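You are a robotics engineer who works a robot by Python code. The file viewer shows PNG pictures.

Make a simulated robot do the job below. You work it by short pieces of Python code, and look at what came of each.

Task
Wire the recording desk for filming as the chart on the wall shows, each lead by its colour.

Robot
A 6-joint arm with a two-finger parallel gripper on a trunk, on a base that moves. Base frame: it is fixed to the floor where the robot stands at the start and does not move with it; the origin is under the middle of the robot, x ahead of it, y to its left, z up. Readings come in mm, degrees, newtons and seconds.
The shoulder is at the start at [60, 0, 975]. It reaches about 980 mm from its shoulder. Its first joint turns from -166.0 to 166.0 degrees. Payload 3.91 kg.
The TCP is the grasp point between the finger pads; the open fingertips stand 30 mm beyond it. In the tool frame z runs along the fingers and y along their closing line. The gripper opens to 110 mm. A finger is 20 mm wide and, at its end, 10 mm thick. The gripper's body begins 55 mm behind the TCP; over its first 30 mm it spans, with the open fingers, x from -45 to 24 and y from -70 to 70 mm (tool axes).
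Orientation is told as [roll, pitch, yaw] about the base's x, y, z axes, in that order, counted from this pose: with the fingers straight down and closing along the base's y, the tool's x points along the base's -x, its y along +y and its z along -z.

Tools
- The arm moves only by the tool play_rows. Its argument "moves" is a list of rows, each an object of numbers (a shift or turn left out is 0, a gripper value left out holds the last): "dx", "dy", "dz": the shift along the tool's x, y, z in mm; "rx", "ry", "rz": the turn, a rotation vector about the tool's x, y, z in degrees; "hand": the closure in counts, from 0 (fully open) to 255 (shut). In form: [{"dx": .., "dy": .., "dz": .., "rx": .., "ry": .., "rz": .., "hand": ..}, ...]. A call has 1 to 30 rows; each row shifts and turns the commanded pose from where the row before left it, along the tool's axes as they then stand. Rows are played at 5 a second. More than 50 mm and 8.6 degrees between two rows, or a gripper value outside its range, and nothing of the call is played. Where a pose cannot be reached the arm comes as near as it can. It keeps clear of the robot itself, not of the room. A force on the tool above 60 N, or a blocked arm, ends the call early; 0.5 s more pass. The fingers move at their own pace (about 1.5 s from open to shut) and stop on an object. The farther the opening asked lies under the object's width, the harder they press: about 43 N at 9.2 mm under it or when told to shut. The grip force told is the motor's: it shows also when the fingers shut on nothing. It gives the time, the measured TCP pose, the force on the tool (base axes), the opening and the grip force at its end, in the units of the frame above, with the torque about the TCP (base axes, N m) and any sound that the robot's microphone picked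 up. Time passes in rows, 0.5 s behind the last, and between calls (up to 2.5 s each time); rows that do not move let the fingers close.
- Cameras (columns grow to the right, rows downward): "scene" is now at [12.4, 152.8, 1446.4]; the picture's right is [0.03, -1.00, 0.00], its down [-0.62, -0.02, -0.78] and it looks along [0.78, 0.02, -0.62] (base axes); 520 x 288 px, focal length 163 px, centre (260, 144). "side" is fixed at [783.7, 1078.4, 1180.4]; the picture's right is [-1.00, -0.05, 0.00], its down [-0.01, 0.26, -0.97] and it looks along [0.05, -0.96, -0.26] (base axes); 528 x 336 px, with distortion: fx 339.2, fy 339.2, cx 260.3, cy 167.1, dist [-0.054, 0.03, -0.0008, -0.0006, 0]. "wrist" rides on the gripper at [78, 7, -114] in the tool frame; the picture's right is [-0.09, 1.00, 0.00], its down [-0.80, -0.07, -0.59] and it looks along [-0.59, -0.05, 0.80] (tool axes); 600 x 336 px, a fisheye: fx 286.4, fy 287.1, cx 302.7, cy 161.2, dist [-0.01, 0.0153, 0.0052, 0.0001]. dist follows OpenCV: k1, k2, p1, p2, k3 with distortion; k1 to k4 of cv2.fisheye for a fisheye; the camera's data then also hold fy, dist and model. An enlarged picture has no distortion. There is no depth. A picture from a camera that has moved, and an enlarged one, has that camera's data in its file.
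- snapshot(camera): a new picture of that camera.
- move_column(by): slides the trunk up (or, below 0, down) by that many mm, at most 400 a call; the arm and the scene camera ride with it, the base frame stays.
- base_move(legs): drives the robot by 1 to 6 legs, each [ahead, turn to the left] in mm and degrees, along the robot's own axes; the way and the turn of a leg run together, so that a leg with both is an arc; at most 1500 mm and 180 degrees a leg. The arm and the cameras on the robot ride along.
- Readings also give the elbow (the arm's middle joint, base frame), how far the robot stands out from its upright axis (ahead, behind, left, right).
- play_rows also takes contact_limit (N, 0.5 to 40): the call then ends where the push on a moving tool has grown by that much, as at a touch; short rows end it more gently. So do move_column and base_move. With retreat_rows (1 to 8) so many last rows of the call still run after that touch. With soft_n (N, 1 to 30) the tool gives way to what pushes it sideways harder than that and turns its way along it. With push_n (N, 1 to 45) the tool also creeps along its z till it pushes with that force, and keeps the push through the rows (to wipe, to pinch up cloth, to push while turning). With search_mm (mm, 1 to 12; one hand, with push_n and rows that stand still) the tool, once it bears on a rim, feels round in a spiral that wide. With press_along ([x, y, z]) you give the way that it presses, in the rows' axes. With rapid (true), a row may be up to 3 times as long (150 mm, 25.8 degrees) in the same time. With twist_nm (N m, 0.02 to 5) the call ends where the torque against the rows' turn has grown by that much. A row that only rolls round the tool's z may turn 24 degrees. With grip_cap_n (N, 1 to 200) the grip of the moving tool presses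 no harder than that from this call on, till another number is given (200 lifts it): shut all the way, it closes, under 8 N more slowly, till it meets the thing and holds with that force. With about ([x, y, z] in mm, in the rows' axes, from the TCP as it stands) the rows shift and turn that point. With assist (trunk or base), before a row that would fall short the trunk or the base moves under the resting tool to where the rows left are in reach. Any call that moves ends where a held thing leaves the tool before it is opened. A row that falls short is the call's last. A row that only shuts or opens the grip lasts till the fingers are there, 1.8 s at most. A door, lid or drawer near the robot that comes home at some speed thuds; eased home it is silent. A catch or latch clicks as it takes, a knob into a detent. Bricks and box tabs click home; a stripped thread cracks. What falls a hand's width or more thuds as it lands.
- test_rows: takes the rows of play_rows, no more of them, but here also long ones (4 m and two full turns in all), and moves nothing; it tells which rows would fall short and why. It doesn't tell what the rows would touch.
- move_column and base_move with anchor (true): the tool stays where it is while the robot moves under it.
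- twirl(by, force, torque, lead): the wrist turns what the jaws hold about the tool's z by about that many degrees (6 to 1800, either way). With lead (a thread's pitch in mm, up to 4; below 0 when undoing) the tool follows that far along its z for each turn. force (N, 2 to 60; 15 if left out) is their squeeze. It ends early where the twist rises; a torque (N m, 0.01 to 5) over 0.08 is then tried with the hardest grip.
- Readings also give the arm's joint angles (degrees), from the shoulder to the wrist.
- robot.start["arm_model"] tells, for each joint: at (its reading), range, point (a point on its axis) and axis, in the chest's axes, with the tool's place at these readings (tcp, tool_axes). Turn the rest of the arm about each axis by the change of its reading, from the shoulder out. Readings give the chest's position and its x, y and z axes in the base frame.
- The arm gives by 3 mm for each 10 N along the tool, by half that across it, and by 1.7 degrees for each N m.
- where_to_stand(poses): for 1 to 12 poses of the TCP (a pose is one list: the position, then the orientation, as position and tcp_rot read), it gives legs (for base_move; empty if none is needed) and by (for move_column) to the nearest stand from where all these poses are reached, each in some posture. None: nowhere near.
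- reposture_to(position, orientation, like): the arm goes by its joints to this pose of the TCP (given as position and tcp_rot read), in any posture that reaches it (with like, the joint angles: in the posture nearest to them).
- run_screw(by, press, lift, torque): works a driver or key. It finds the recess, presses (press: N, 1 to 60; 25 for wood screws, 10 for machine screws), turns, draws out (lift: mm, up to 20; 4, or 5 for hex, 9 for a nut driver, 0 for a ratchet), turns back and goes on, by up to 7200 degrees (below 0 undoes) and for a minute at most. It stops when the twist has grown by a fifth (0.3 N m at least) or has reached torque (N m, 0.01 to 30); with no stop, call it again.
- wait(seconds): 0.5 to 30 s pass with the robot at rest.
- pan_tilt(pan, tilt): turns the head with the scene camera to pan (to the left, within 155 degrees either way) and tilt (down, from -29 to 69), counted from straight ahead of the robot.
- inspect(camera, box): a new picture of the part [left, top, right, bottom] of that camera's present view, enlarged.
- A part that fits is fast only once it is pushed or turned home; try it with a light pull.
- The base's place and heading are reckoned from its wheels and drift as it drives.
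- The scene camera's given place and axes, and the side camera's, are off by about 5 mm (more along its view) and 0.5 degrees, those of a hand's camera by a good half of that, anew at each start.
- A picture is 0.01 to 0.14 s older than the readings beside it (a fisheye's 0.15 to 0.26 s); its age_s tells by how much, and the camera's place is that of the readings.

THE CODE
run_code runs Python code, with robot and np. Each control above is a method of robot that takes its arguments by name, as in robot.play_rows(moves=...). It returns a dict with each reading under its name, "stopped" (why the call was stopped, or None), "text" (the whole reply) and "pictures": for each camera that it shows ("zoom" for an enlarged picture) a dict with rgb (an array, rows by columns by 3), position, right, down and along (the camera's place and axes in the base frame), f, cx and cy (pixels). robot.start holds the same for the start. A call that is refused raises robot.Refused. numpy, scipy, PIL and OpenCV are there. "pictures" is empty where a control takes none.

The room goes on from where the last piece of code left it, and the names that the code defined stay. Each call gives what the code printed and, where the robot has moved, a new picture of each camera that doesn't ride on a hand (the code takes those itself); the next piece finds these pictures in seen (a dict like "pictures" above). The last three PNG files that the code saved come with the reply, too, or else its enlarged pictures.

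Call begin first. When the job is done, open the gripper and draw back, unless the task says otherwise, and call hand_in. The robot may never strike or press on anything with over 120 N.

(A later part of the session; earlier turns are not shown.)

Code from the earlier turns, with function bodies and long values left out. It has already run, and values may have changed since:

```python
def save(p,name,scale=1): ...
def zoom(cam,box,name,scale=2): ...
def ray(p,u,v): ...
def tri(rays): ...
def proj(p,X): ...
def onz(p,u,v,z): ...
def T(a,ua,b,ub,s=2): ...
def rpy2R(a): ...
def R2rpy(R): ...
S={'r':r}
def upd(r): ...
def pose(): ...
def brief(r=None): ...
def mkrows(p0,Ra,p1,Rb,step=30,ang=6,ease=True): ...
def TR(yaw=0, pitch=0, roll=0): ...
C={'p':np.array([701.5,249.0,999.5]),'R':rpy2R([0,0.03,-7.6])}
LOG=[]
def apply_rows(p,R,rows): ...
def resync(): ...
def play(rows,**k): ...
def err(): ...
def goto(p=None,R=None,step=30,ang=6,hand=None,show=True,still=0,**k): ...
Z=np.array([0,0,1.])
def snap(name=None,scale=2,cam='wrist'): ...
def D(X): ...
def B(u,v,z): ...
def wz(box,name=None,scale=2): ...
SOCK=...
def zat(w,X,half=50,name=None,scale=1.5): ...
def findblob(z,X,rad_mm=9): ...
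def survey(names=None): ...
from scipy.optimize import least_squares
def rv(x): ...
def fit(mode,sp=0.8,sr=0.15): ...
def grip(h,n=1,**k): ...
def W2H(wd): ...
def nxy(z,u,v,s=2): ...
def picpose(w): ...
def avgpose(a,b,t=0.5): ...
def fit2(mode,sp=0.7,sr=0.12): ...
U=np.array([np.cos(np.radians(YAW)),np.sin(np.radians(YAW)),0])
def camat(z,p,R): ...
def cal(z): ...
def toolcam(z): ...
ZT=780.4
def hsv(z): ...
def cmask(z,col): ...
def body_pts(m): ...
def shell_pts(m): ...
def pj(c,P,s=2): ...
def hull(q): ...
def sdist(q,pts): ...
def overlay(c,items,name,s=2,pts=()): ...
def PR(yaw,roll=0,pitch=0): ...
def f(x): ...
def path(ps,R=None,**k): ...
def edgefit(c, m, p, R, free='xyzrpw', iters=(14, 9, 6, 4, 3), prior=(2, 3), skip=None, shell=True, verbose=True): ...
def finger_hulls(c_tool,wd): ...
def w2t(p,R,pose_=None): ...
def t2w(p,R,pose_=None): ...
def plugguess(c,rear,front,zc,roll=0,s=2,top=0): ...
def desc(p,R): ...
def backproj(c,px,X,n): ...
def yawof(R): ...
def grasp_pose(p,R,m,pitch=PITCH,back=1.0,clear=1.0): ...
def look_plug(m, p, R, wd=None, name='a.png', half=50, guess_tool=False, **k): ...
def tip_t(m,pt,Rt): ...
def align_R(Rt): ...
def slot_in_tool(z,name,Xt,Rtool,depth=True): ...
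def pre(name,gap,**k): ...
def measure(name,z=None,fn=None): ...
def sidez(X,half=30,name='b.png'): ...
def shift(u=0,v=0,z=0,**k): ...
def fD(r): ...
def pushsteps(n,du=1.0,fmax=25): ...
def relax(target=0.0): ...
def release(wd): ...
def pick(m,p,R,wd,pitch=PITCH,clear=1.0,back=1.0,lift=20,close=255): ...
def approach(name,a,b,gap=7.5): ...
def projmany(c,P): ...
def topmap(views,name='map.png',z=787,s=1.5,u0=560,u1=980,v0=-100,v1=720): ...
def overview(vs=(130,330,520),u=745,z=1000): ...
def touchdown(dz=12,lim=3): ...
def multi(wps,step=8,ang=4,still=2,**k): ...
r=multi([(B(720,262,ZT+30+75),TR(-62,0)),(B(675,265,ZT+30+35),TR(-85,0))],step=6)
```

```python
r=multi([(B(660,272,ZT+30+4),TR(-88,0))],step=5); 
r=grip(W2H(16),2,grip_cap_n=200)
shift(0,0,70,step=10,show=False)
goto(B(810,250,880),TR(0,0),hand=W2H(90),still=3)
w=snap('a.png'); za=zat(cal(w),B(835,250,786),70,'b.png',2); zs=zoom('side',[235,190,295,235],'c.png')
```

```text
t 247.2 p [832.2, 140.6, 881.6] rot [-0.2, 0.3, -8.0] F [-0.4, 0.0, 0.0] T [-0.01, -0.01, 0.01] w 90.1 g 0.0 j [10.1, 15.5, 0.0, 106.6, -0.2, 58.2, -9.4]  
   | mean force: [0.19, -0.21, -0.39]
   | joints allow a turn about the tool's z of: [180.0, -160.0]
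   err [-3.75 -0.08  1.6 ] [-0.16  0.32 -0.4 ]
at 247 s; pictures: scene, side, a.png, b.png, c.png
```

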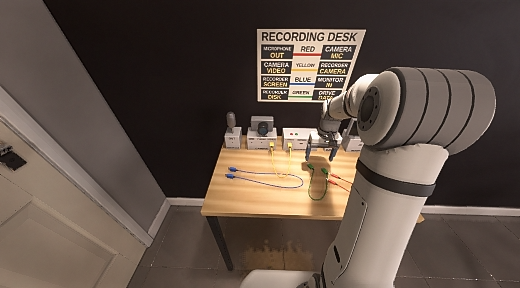

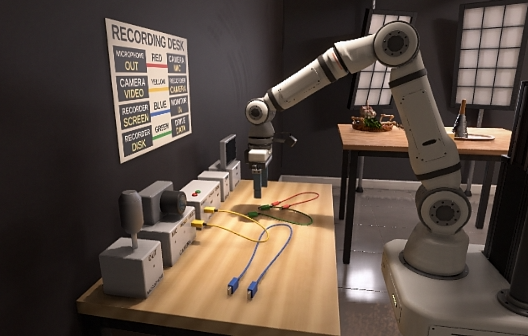

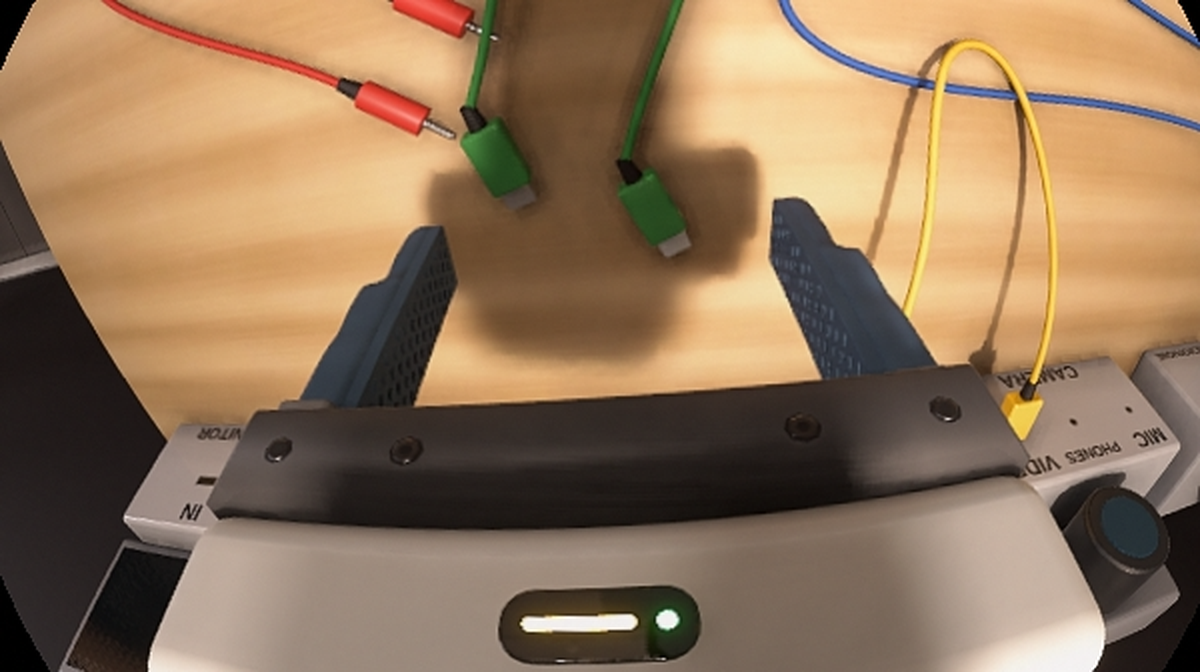

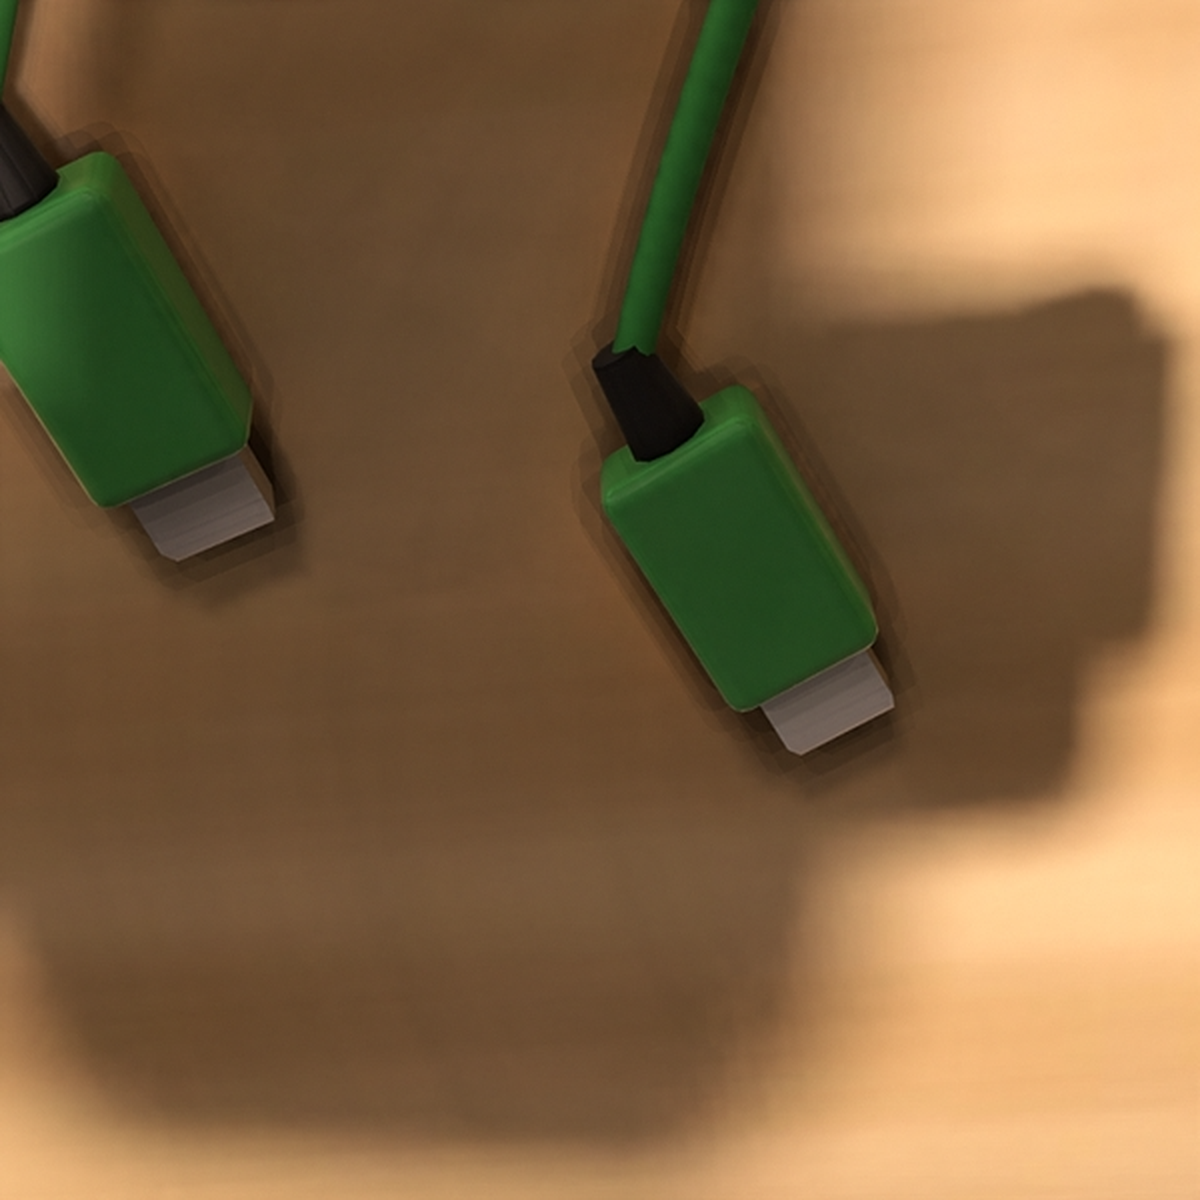

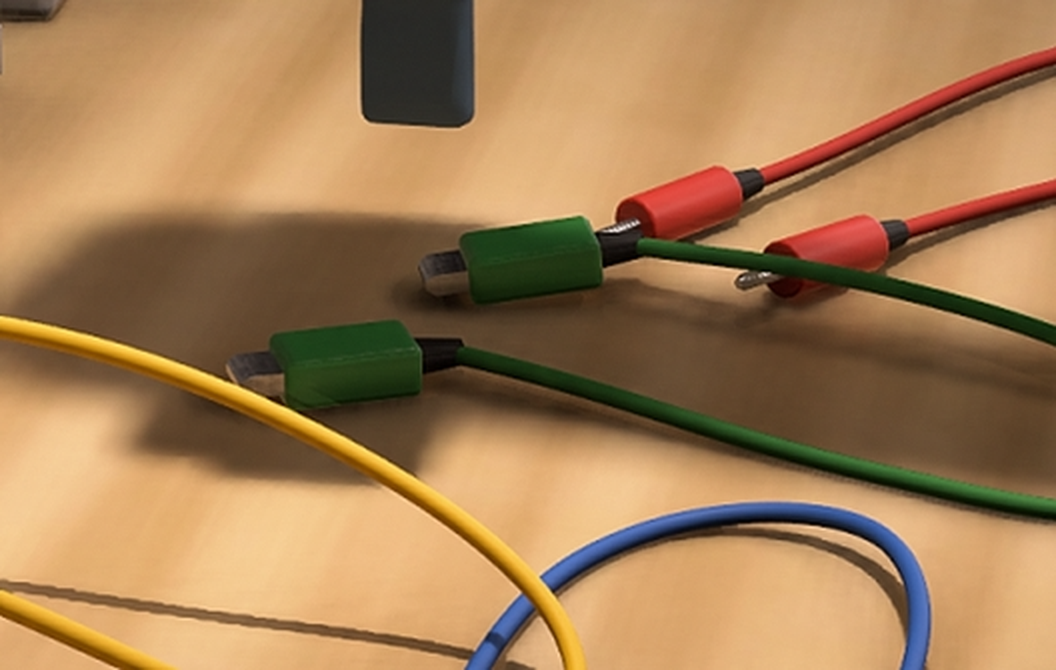

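```python
ca=cal(za); p,R=plugguess(ca,(675,458),(808,678),ZT+5,top=5); print(desc(p,R))
US=dict(kind='flat',L=26,W=17,T=10,r=1.7,sl=9,sw=12,st=4.5,ch=1.4,chy=0.3)
gp,gR=grasp_pose(p,R,US)
goto(gp+Z*30,gR,hand=W2H(40),still=4)
w=snap(); zb=zat(cal(w),p,50,'a.png',2)
```

```text
uvz [827.34 265.15 785.4 ] yaw,pitch,roll [25.88  0.    0.  ]
t 249.3 p [840.4, 148.7, 843.6] rot [-0.2, -20.0, 18.2] F [0.2, 0.5, -0.7] T [0.0, -0.01, 0.01] w 40.4 g 0.1 j [14.2, 12.8, 0.0, 119.4, 22.7, 34.2, -57.2]  
   | mean force: [0.16, -0.24, 0.03]
   | joints allow a turn about the tool's z of: [230.0, -110.0]
   err [-4.11 -1.19  0.78] [-0.18 -0.06 -0.15]
at 249 s; pictures: scene, side, a.png
```

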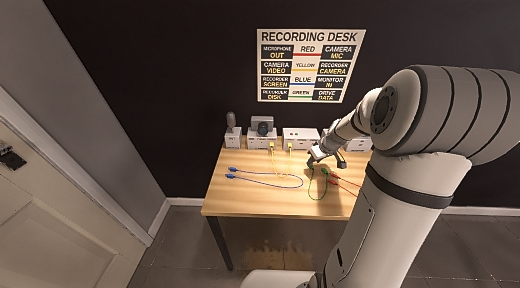

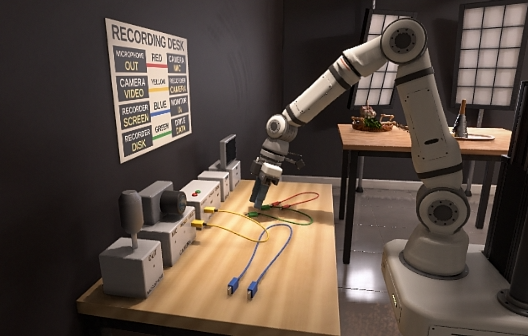

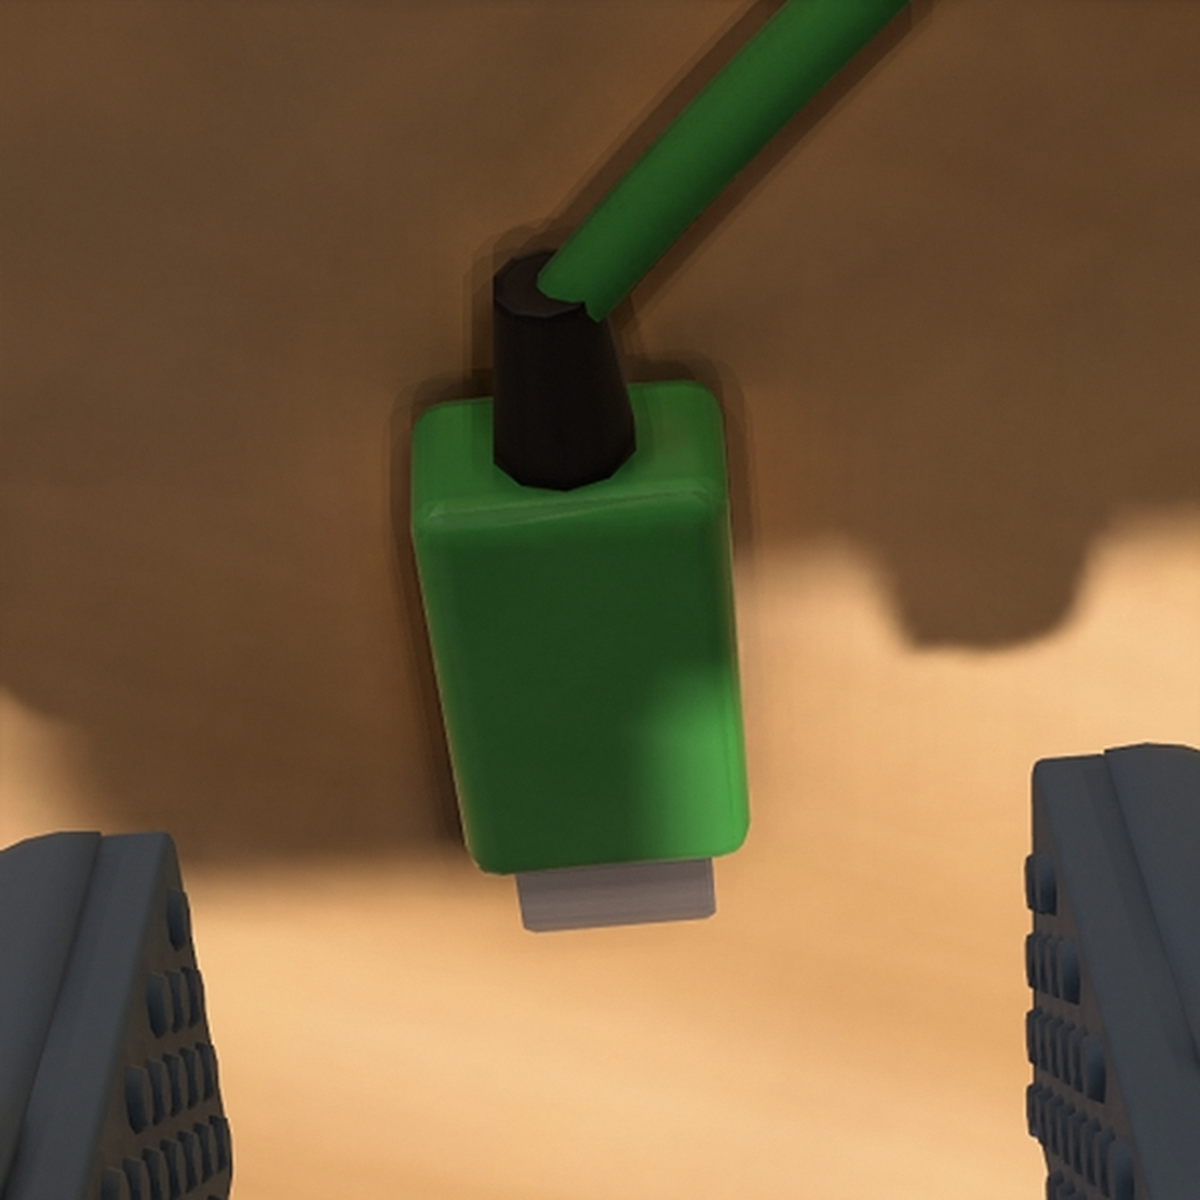

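```python
cb=cal(zb)
dat=[(ca,[(735,385),(712,395),(790,465),(877,625),(872,646),(810,680),(745,711),(728,700),(665,600),(604,500),(606,465),(622,450)],[(775,728),(787,748),(802,754),(850,730),(893,707),(885,675)]),
     (cb,[(450,400),(660,381),(700,383),(718,402),(730,560),(748,820),(735,852),(610,865),(495,874),(470,862),(440,690),(413,520),(413,435),(425,410)],[(520,900),(523,921),(538,932),(620,925),(705,918),(715,908),(714,880)])]
def f(x):
    m=dict(US); m['L'],m['W'],m['T'],m['r'],m['sl']=x[:5]; res=[]
    p=B(x[5],x[6],x[8]+m['T']/2); R=PR(x[7],x[12],x[13])
    for j,(c,bp,sp) in enumerate(dat):
        pp=p+(x[9:12] if j else 0)
        res+=list(sdist(pj(c,body_pts(m)@R.T+pp),bp))+list(sdist(pj(c,shell_pts(m)@R.T+pp),sp))
    return np.r_[res,x[9:12]*1.5,(x[8]-ZT)/0.7*1.5,x[12:14]/0.5]
s=least_squares(f,[26,17,10,1.7,9,827,265,26,ZT,0,0,0,0,0],loss='soft_l1',f_scale=2); print(s.x,np.std(s.fun))
US['L'],US['W'],US['T'],US['r'],US['sl']=s.x[:5]
g1=(B(s.x[5],s.x[6],s.x[8]+US['T']/2),PR(s.x[7]))
overlay(cb,[(US,g1[0]+s.x[9:12],g1[1])],'a.png',1.5)
def recenter(n=2):
    e=np.mean([l[2][0] for l in LOG[-n:]],0); C['p']=C['p']+e; print('recentred by',e); LOG.clear()
recenter(2)
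```

```text
[ 27.93  16.71  10.76   1.84   8.9  827.64 265.2   26.01 780.08  -0.2   -0.66   0.4   -0.19  -0.03] 1.1303508685418422
recentred by [-3.93 -0.63  1.19]
at 249 s; pictures: a.png
```

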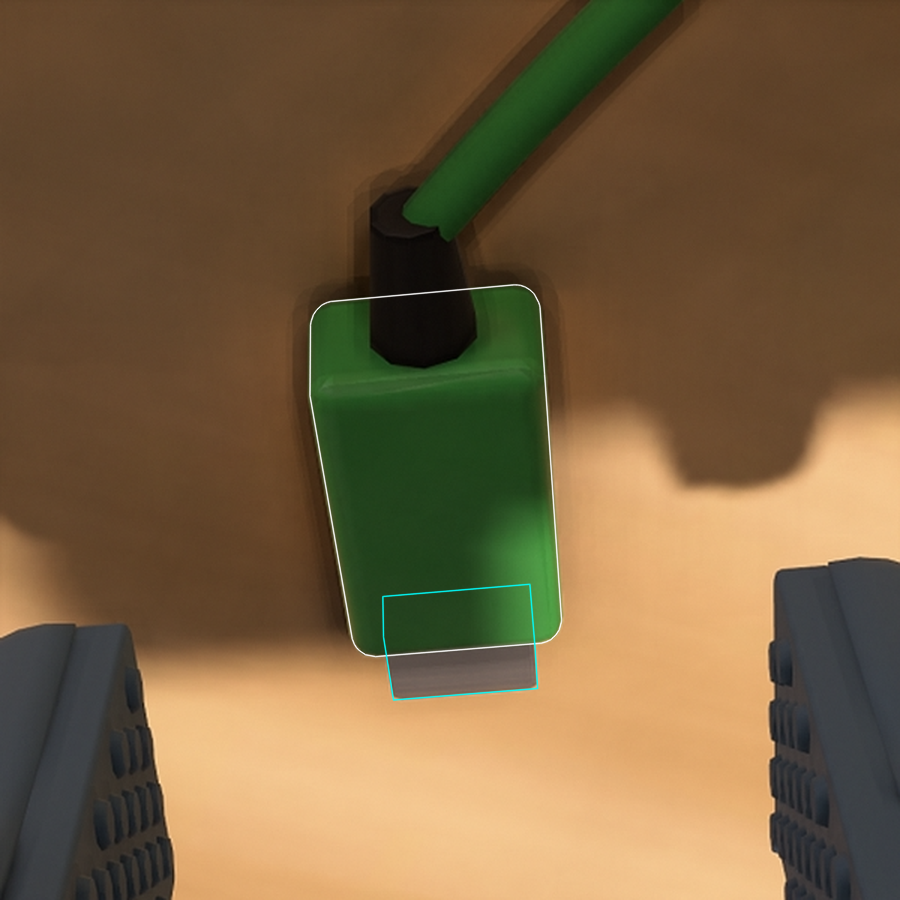

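```python
x0=s.x.copy()
def f2(y):
    x=x0.copy(); x[0]=28; x[2]=11; x[4]=9; x[3]=1.9; x[1]=y[0]; x[5:]=y[1:]; return f(x)
s2=least_squares(f2,np.r_[16.7,x0[5:]],loss='soft_l1',f_scale=2); print(s2.x,np.std(s2.fun))
US.update(L=28,T=11,sl=9,r=1.9,W=float(s2.x[0]))
g1=(B(s2.x[1],s2.x[2],ZT+5.5),PR(s2.x[3]))
pick(US,*g1,28)
pre('DISK',45,step=10,ang=4,show=False); pre('DISK',12,step=6,still=4)
a,b=measure('DISK',fn='b.png')
zs=zoom('side',[190,170,320,260],'c.png')
```

```text
[ 16.75 827.78 265.2   26.01 779.65  -0.1   -0.58   0.44  -0.18   0.27] 1.1531332025318768
  fit dx [ 1.83 -1.26 -1.64 -0.17  1.51  0.09] n [182, 38] med 0.46
uvz [826.28 263.07 786.82] yaw,pitch,roll [26.09  1.51 -0.16]
t 253.4 p [843.9, 149.4, 814.9] rot [-0.3, -20.0, 18.2] F [-0.3, 0.1, -0.4] T [-0.02, 0.0, 0.0] w 15.8 g 43.1 j [14.1, 15.9, 0.0, 120.6, 25.4, 30.3, -60.3]  
   | mean force: [-0.11, 0.04, 0.26]
   | joints allow a turn about the tool's z of: [230.0, -110.0]
  fit dx [-0.29  0.08  1.84  0.27 -0.66 -0.17] n [70, 38] med 0.45
[-1.6   0.08 30.96] uvz [827.05 263.53 805.19] yaw,pitch,roll [25.92  0.85  0.1 ]
t 258.8 p [916.9, 118.8, 858.0] rot [-0.1, -20.7, -7.5] F [0.3, 0.6, 0.2] T [0.01, -0.02, -0.04] w 15.8 g 42.8 j [11.2, 19.8, 0.0, 106.3, 6.9, 33.8, -16.0]  
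   | mean force: [0.29, 0.05, 0.12]
   | joints allow a turn about the tool's z of: [190.0, -150.0]
   err [ 0.21  1.96 -1.27] [ 0.03  0.14 -0.11]
DISK slot minus tip (u,v,z): by pose [12.17 -0.99 -0.57]  by size [11.68 -0.96 -0.25] size 13.24 5.7
at 259 s; pictures: scene, side, a.png, b.png, c.png
```

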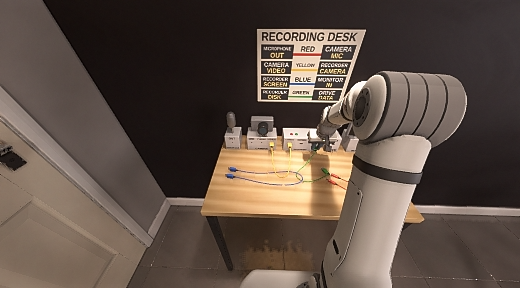

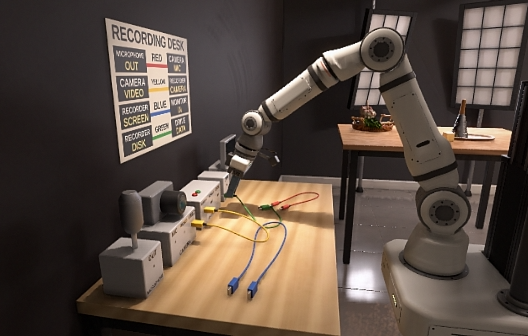

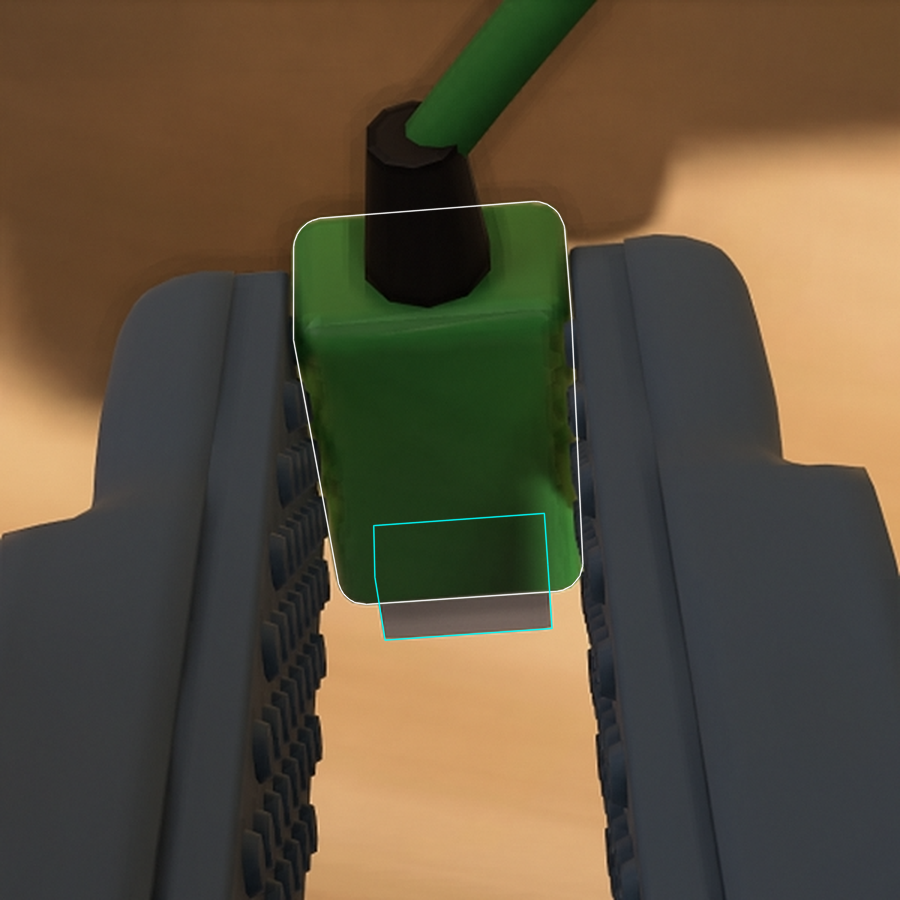

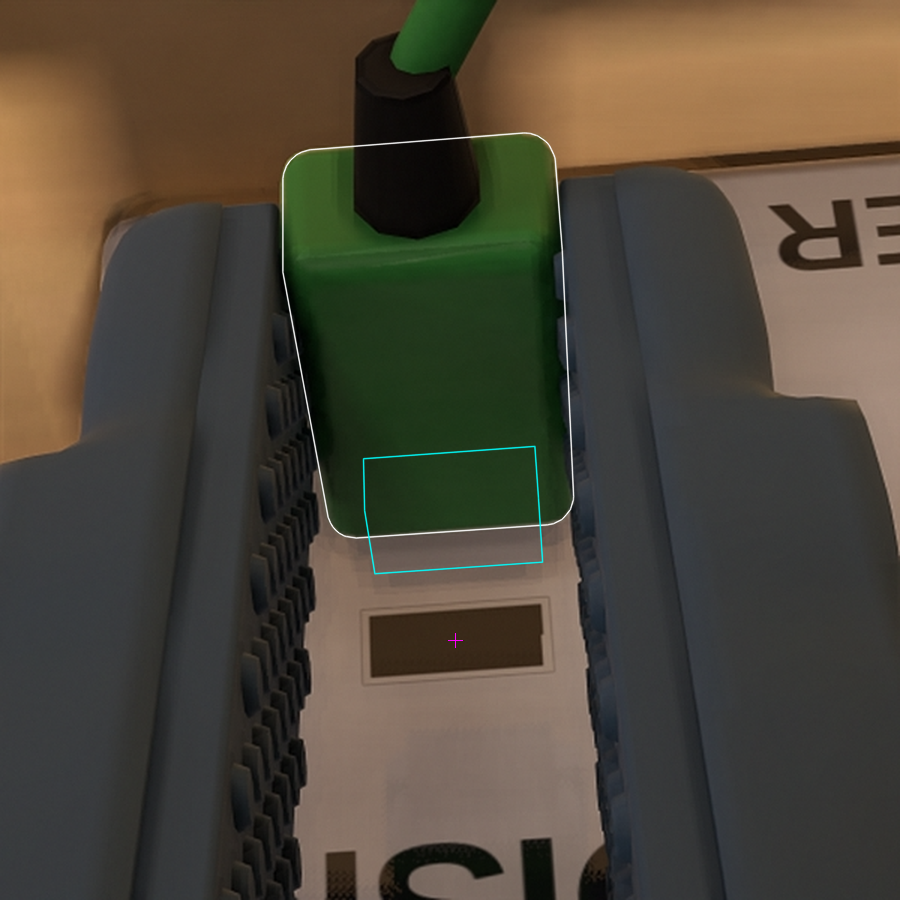

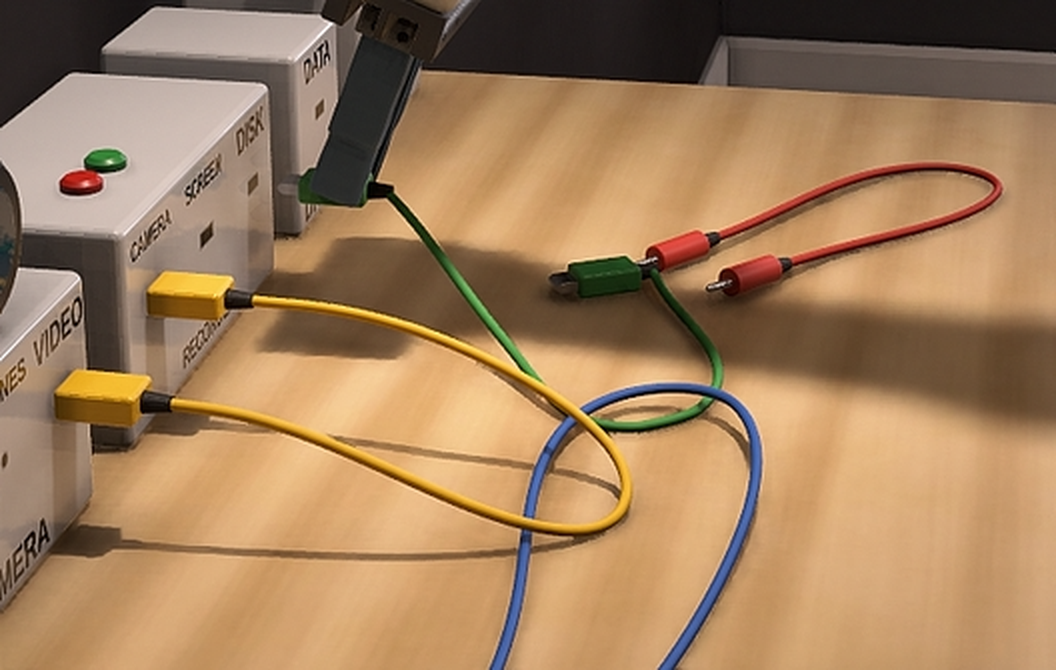

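```python
uf=approach('DISK',a,b)
r=pushsteps(4,1.5,12); print('depth',D(r['position'])[0]-uf)
zs=sidez(SOCK['DISK']-U*20,20)
```

```text
DISK slot minus tip (u,v,z): by pose [7.63 0.28 0.63]  by size [7.75 0.27 0.55] size 13.19 5.71
stopped None depth in 3.999999999999849
0 cmd u 910.8 meas [908.47 236.73 858.5 ] F [-5.31 -0.21 -1.95] T [ 0.    0.21 -0.02] [] 
1 cmd u 912.3 meas [909.32 238.66 859.  ] F [-6.42  1.54 -1.95] T [0.07 0.26 0.06] [] 
2 cmd u 913.8 meas [911.29 237.51 859.3 ] F [-7.72 -0.06 -3.52] T [0.01 0.33 0.  ] [] 
3 cmd u 915.3 meas [911.13 236.48 859.3 ] F [-10.    -0.7   -2.09] T [ 0.04  0.33 -0.03] [] 
depth 5.82668338085125
at 267 s; pictures: scene, side, a.png, b.png
```

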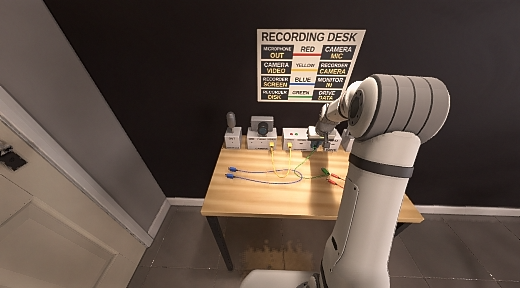

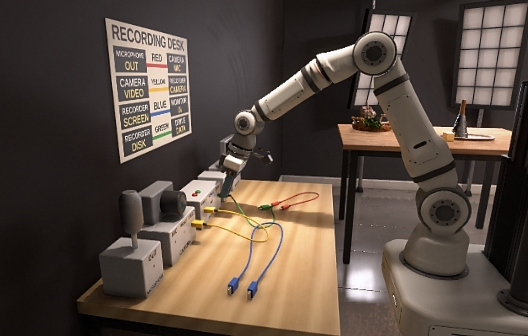

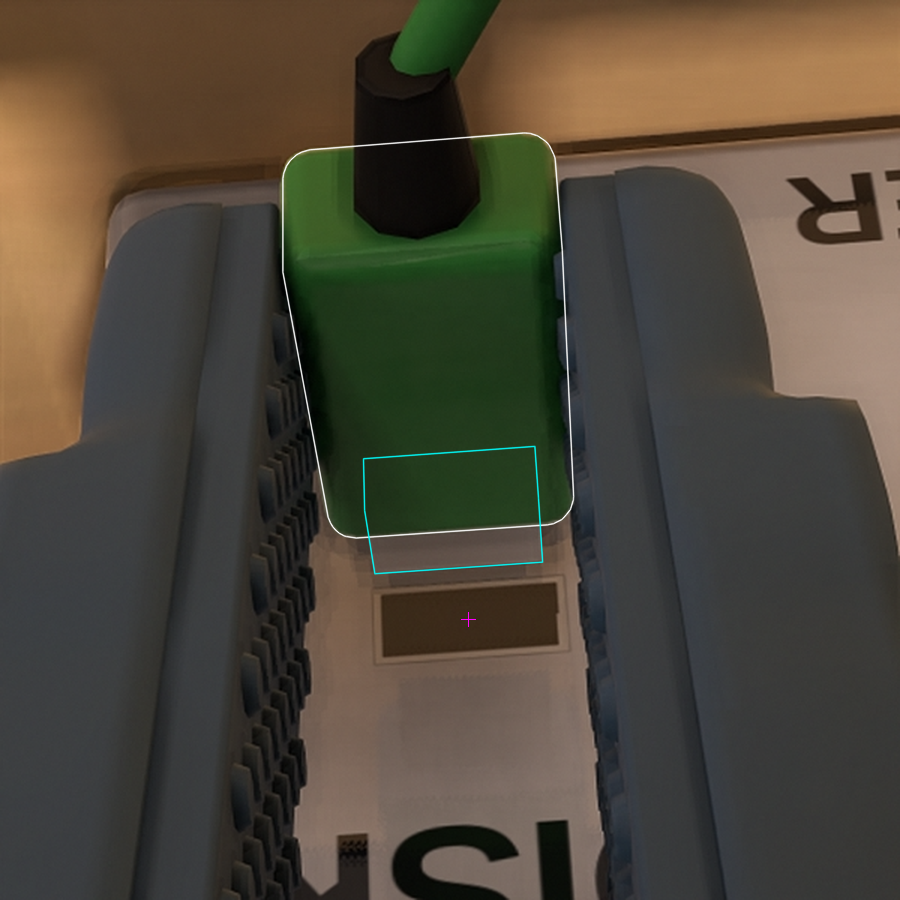

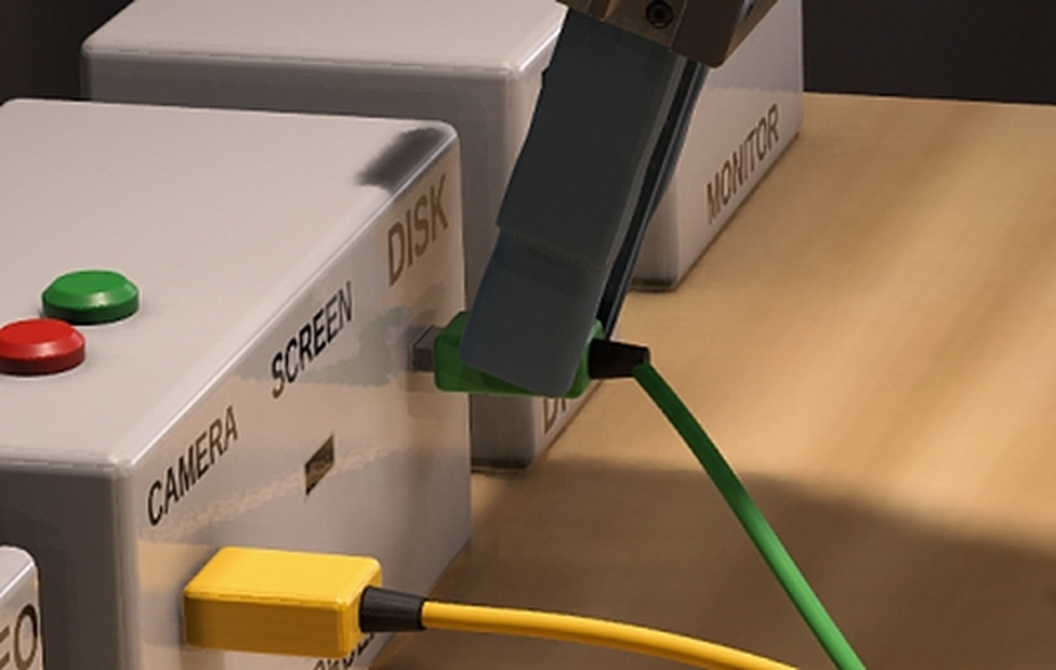

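```python
shift(0,0,-0.4,show=False)
r=pushsteps(9,1.2,16); print('depth',D(r['position'])[0]-uf)
zs=sidez(SOCK['DISK']-U*20,20)
```

```text
0 cmd u 916.5 meas [912.94 236.52 858.6 ] F [-8.58 -0.19 -2.27] T [ 0.    0.28 -0.03] [] 
1 cmd u 917.7 meas [914.95 237.29 859.5 ] F [-7.98  1.23 -1.77] T [0.   0.27 0.05] ['heard: snap'] 
2 cmd u 918.9 meas [915.25 237.33 859.6 ] F [-7.64 -0.03 -3.7 ] T [-0.04  0.31  0.  ] [] 
3 cmd u 920.1 meas [915.45 237.36 859.6 ] F [-10.71  -0.77  -1.82] T [ 0.02  0.37 -0.02] [] 
4 cmd u 921.3 meas [915.17 238.73 859.2 ] F [-14.01  -0.64  -1.31] T [-0.01  0.4  -0.06] [] 
5 cmd u 922.5 meas [915.26 238.75 859.3 ] F [-16.08  -0.33  -1.36] T [-0.05  0.51 -0.07] [] 
depth 9.963195894520823
at 273 s; pictures: scene, side, b.png
```

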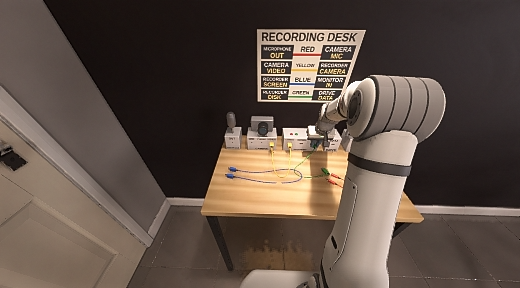

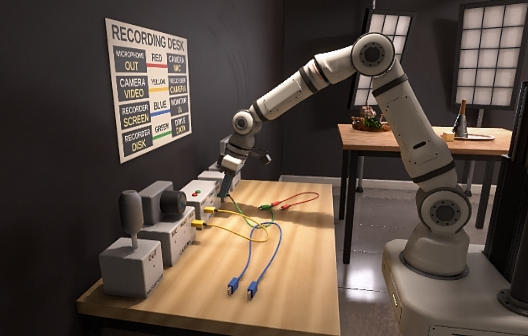

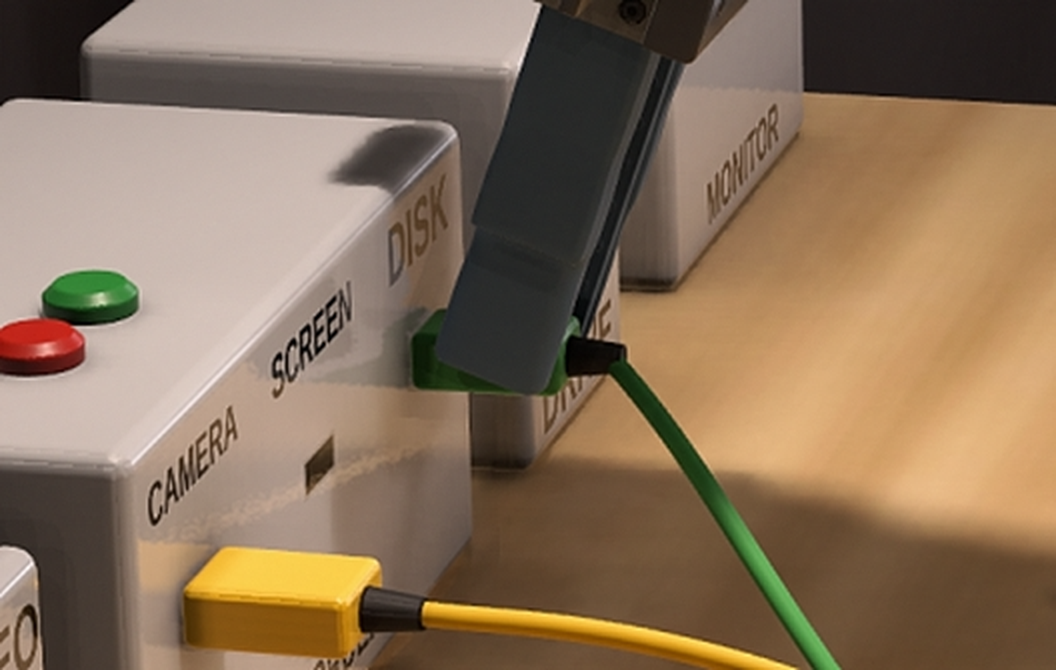

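```python
def relax(target=0.0,n=3):
    for i in range(n):
        F=fD(S['r']); du=(F[0]-target)/2.8
        if abs(F[0]-target)<1.0: break
        r=goto(C['p']+U*np.clip(du,-8,3),step=2.5,show=False,still=3); print('  relax',fD(r),D(r['position']))
relax(0); relax(2.5); relax(-1)
release(27)
goto(B(790,230,880),TR(15,0),hand=W2H(90),still=3)
w=snap('a.png'); za=zat(cal(w),B(800,215,786),60,'b.png',2)
```

```text
relax [-3.82 -0.08 -2.74] [914.87 238.69 858.9 ]
  relax [ 1.93  0.02 -2.14] [914.67 238.67 858.7 ]
  relax [-0.57  0.48 -2.19] [914.77 238.68 858.8 ]
  relax [ 1.96 -0.29 -1.91] [914.67 238.67 858.7 ]
  relax [ 0.16  0.22 -1.74] [914.77 238.68 858.8 ]
  relax [-0.54  0.26 -1.86] [914.77 238.68 858.8 ]
open 26.4 [-0.26  0.18 -0.64]
t 282.5 p [813.8, 125.6, 881.0] rot [-0.1, -0.3, 7.2] F [0.7, -0.1, -0.7] T [-0.02, 0.0, -0.02] w 90.2 g 0.0 j [12.7, 13.8, 0.0, 109.2, 0.0, 56.9, -27.2]  
   | mean force: [-0.42, -0.05, 0.01]
   | joints allow a turn about the tool's z of: [200.0, -140.0]
   err [0.32 2.1  1.  ] [-0.06 -0.31 -0.2 ]
at 283 s; pictures: scene, side, a.png, b.png
```

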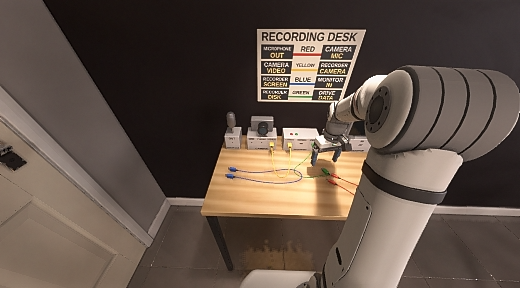

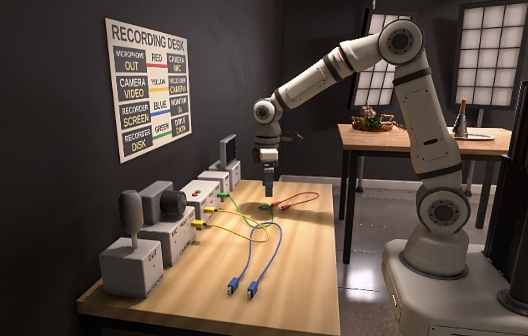

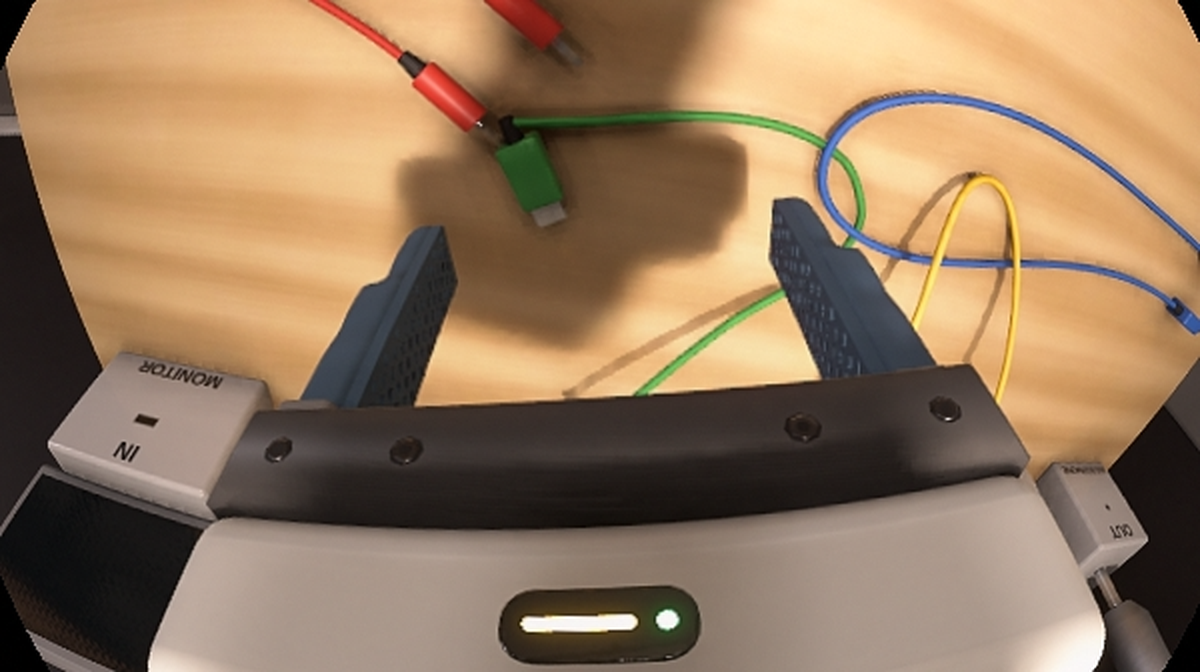

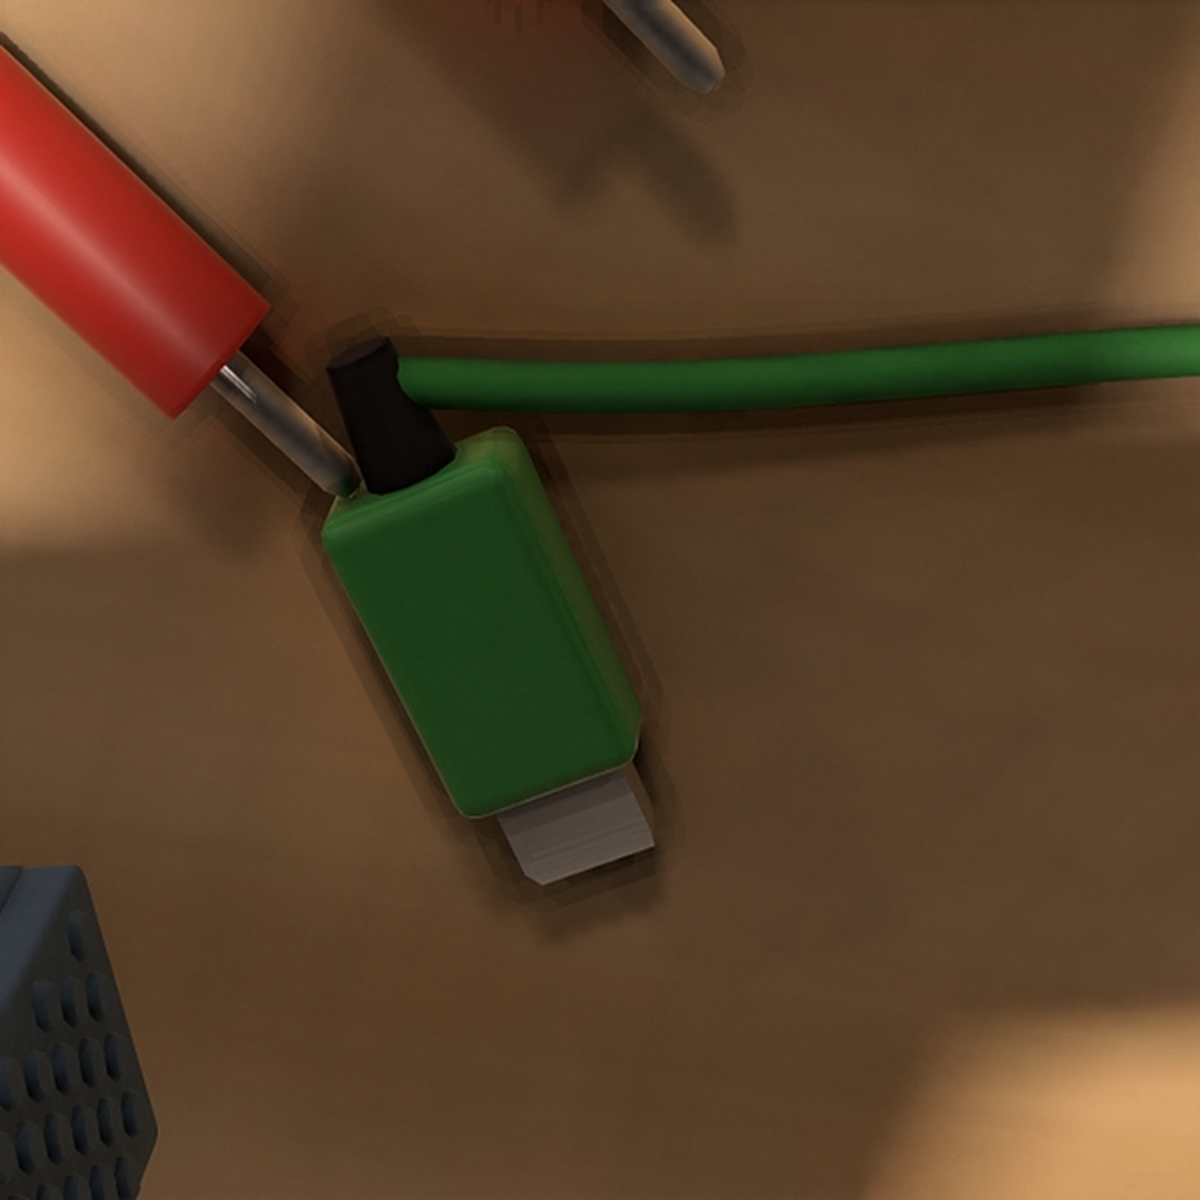

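```python
HEARD=[]
def upd(r):
    if 'position' in r: S['r']=r
    for l in r.get('text','').split('\n'):
        if 'heard' in l: HEARD.append((r.get('time_s'),l)); print('   >>',r.get('time_s'),l)
    return r
ca=cal(za); p,R=plugguess(ca,(412,500),(550,790),ZT+5.5,top=5.5); p,R=edgefit(ca,US,p,R); print(desc(p,R))
g2=(p*[1,1,0]+Z*(ZT+5.5),PR(yawof(R)))
gp,gR=grasp_pose(*g2,US); goto(gp+Z*30,gR,hand=W2H(26),show=False)
pick(US,*g2,26,clear=0.5,back=0.0)
pre('DATA',60,step=8,ang=3,show=False); pre('DATA',12,step=6,still=4)
a,b=measure('DATA',fn='b.png')
zs=zoom('side',[190,170,320,260],'c.png')
```

```text
fit dx [ 0.18 -0.21  0.4   0.2   0.21  0.11] n [122, 36] med 0.03
uvz [799.77 203.75 786.3 ] yaw,pitch,roll [30.3   0.21  0.2 ]
  fit dx [ 0.67 -1.53  0.31  0.6   0.8   0.28] n [176, 39] med 0.4
uvz [800.1  202.16 785.38] yaw,pitch,roll [30.59  0.79  0.6 ]
t 288.3 p [810.5, 91.9, 813.1] rot [-0.3, -20.0, 22.9] F [-0.2, -0.5, 0.3] T [0.03, -0.03, -0.01] w 15.7 g 43.1 j [23.5, 15.9, 0.0, 120.9, 29.0, 34.2, -76.6]  
   | mean force: [-0.2, 0.07, 0.97]
   | joints allow a turn about the tool's z of: [250.0, -90.0]
  fit dx [ 0.05  0.02  0.06 -0.07  0.66 -0.41] n [67, 38] med 0.11
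[-0.49  0.02 28.38] uvz [800.07 202.17 805.3 ] yaw,pitch,roll [30.19  1.45  0.53]
t 294.9 p [905.0, 18.5, 858.0] rot [-0.6, -21.3, -6.9] F [0.9, -1.1, 0.0] T [0.01, -0.02, -0.01] w 15.7 g 43.3 j [22.1, 23.2, 0.0, 101.3, 12.7, 36.1, -31.4]  
   | mean force: [-0.26, -0.16, -0.28]
   | joints allow a turn about the tool's z of: [200.0, -140.0]
   err [0.01 0.93 0.72] [0.   0.15 0.08]
DATA slot minus tip (u,v,z): by pose [12.56 -0.51 -1.15]  by size [12.63 -0.51 -1.2 ] size 13.19 5.67
at 295 s; pictures: scene, side, a.png, b.png, c.png
```

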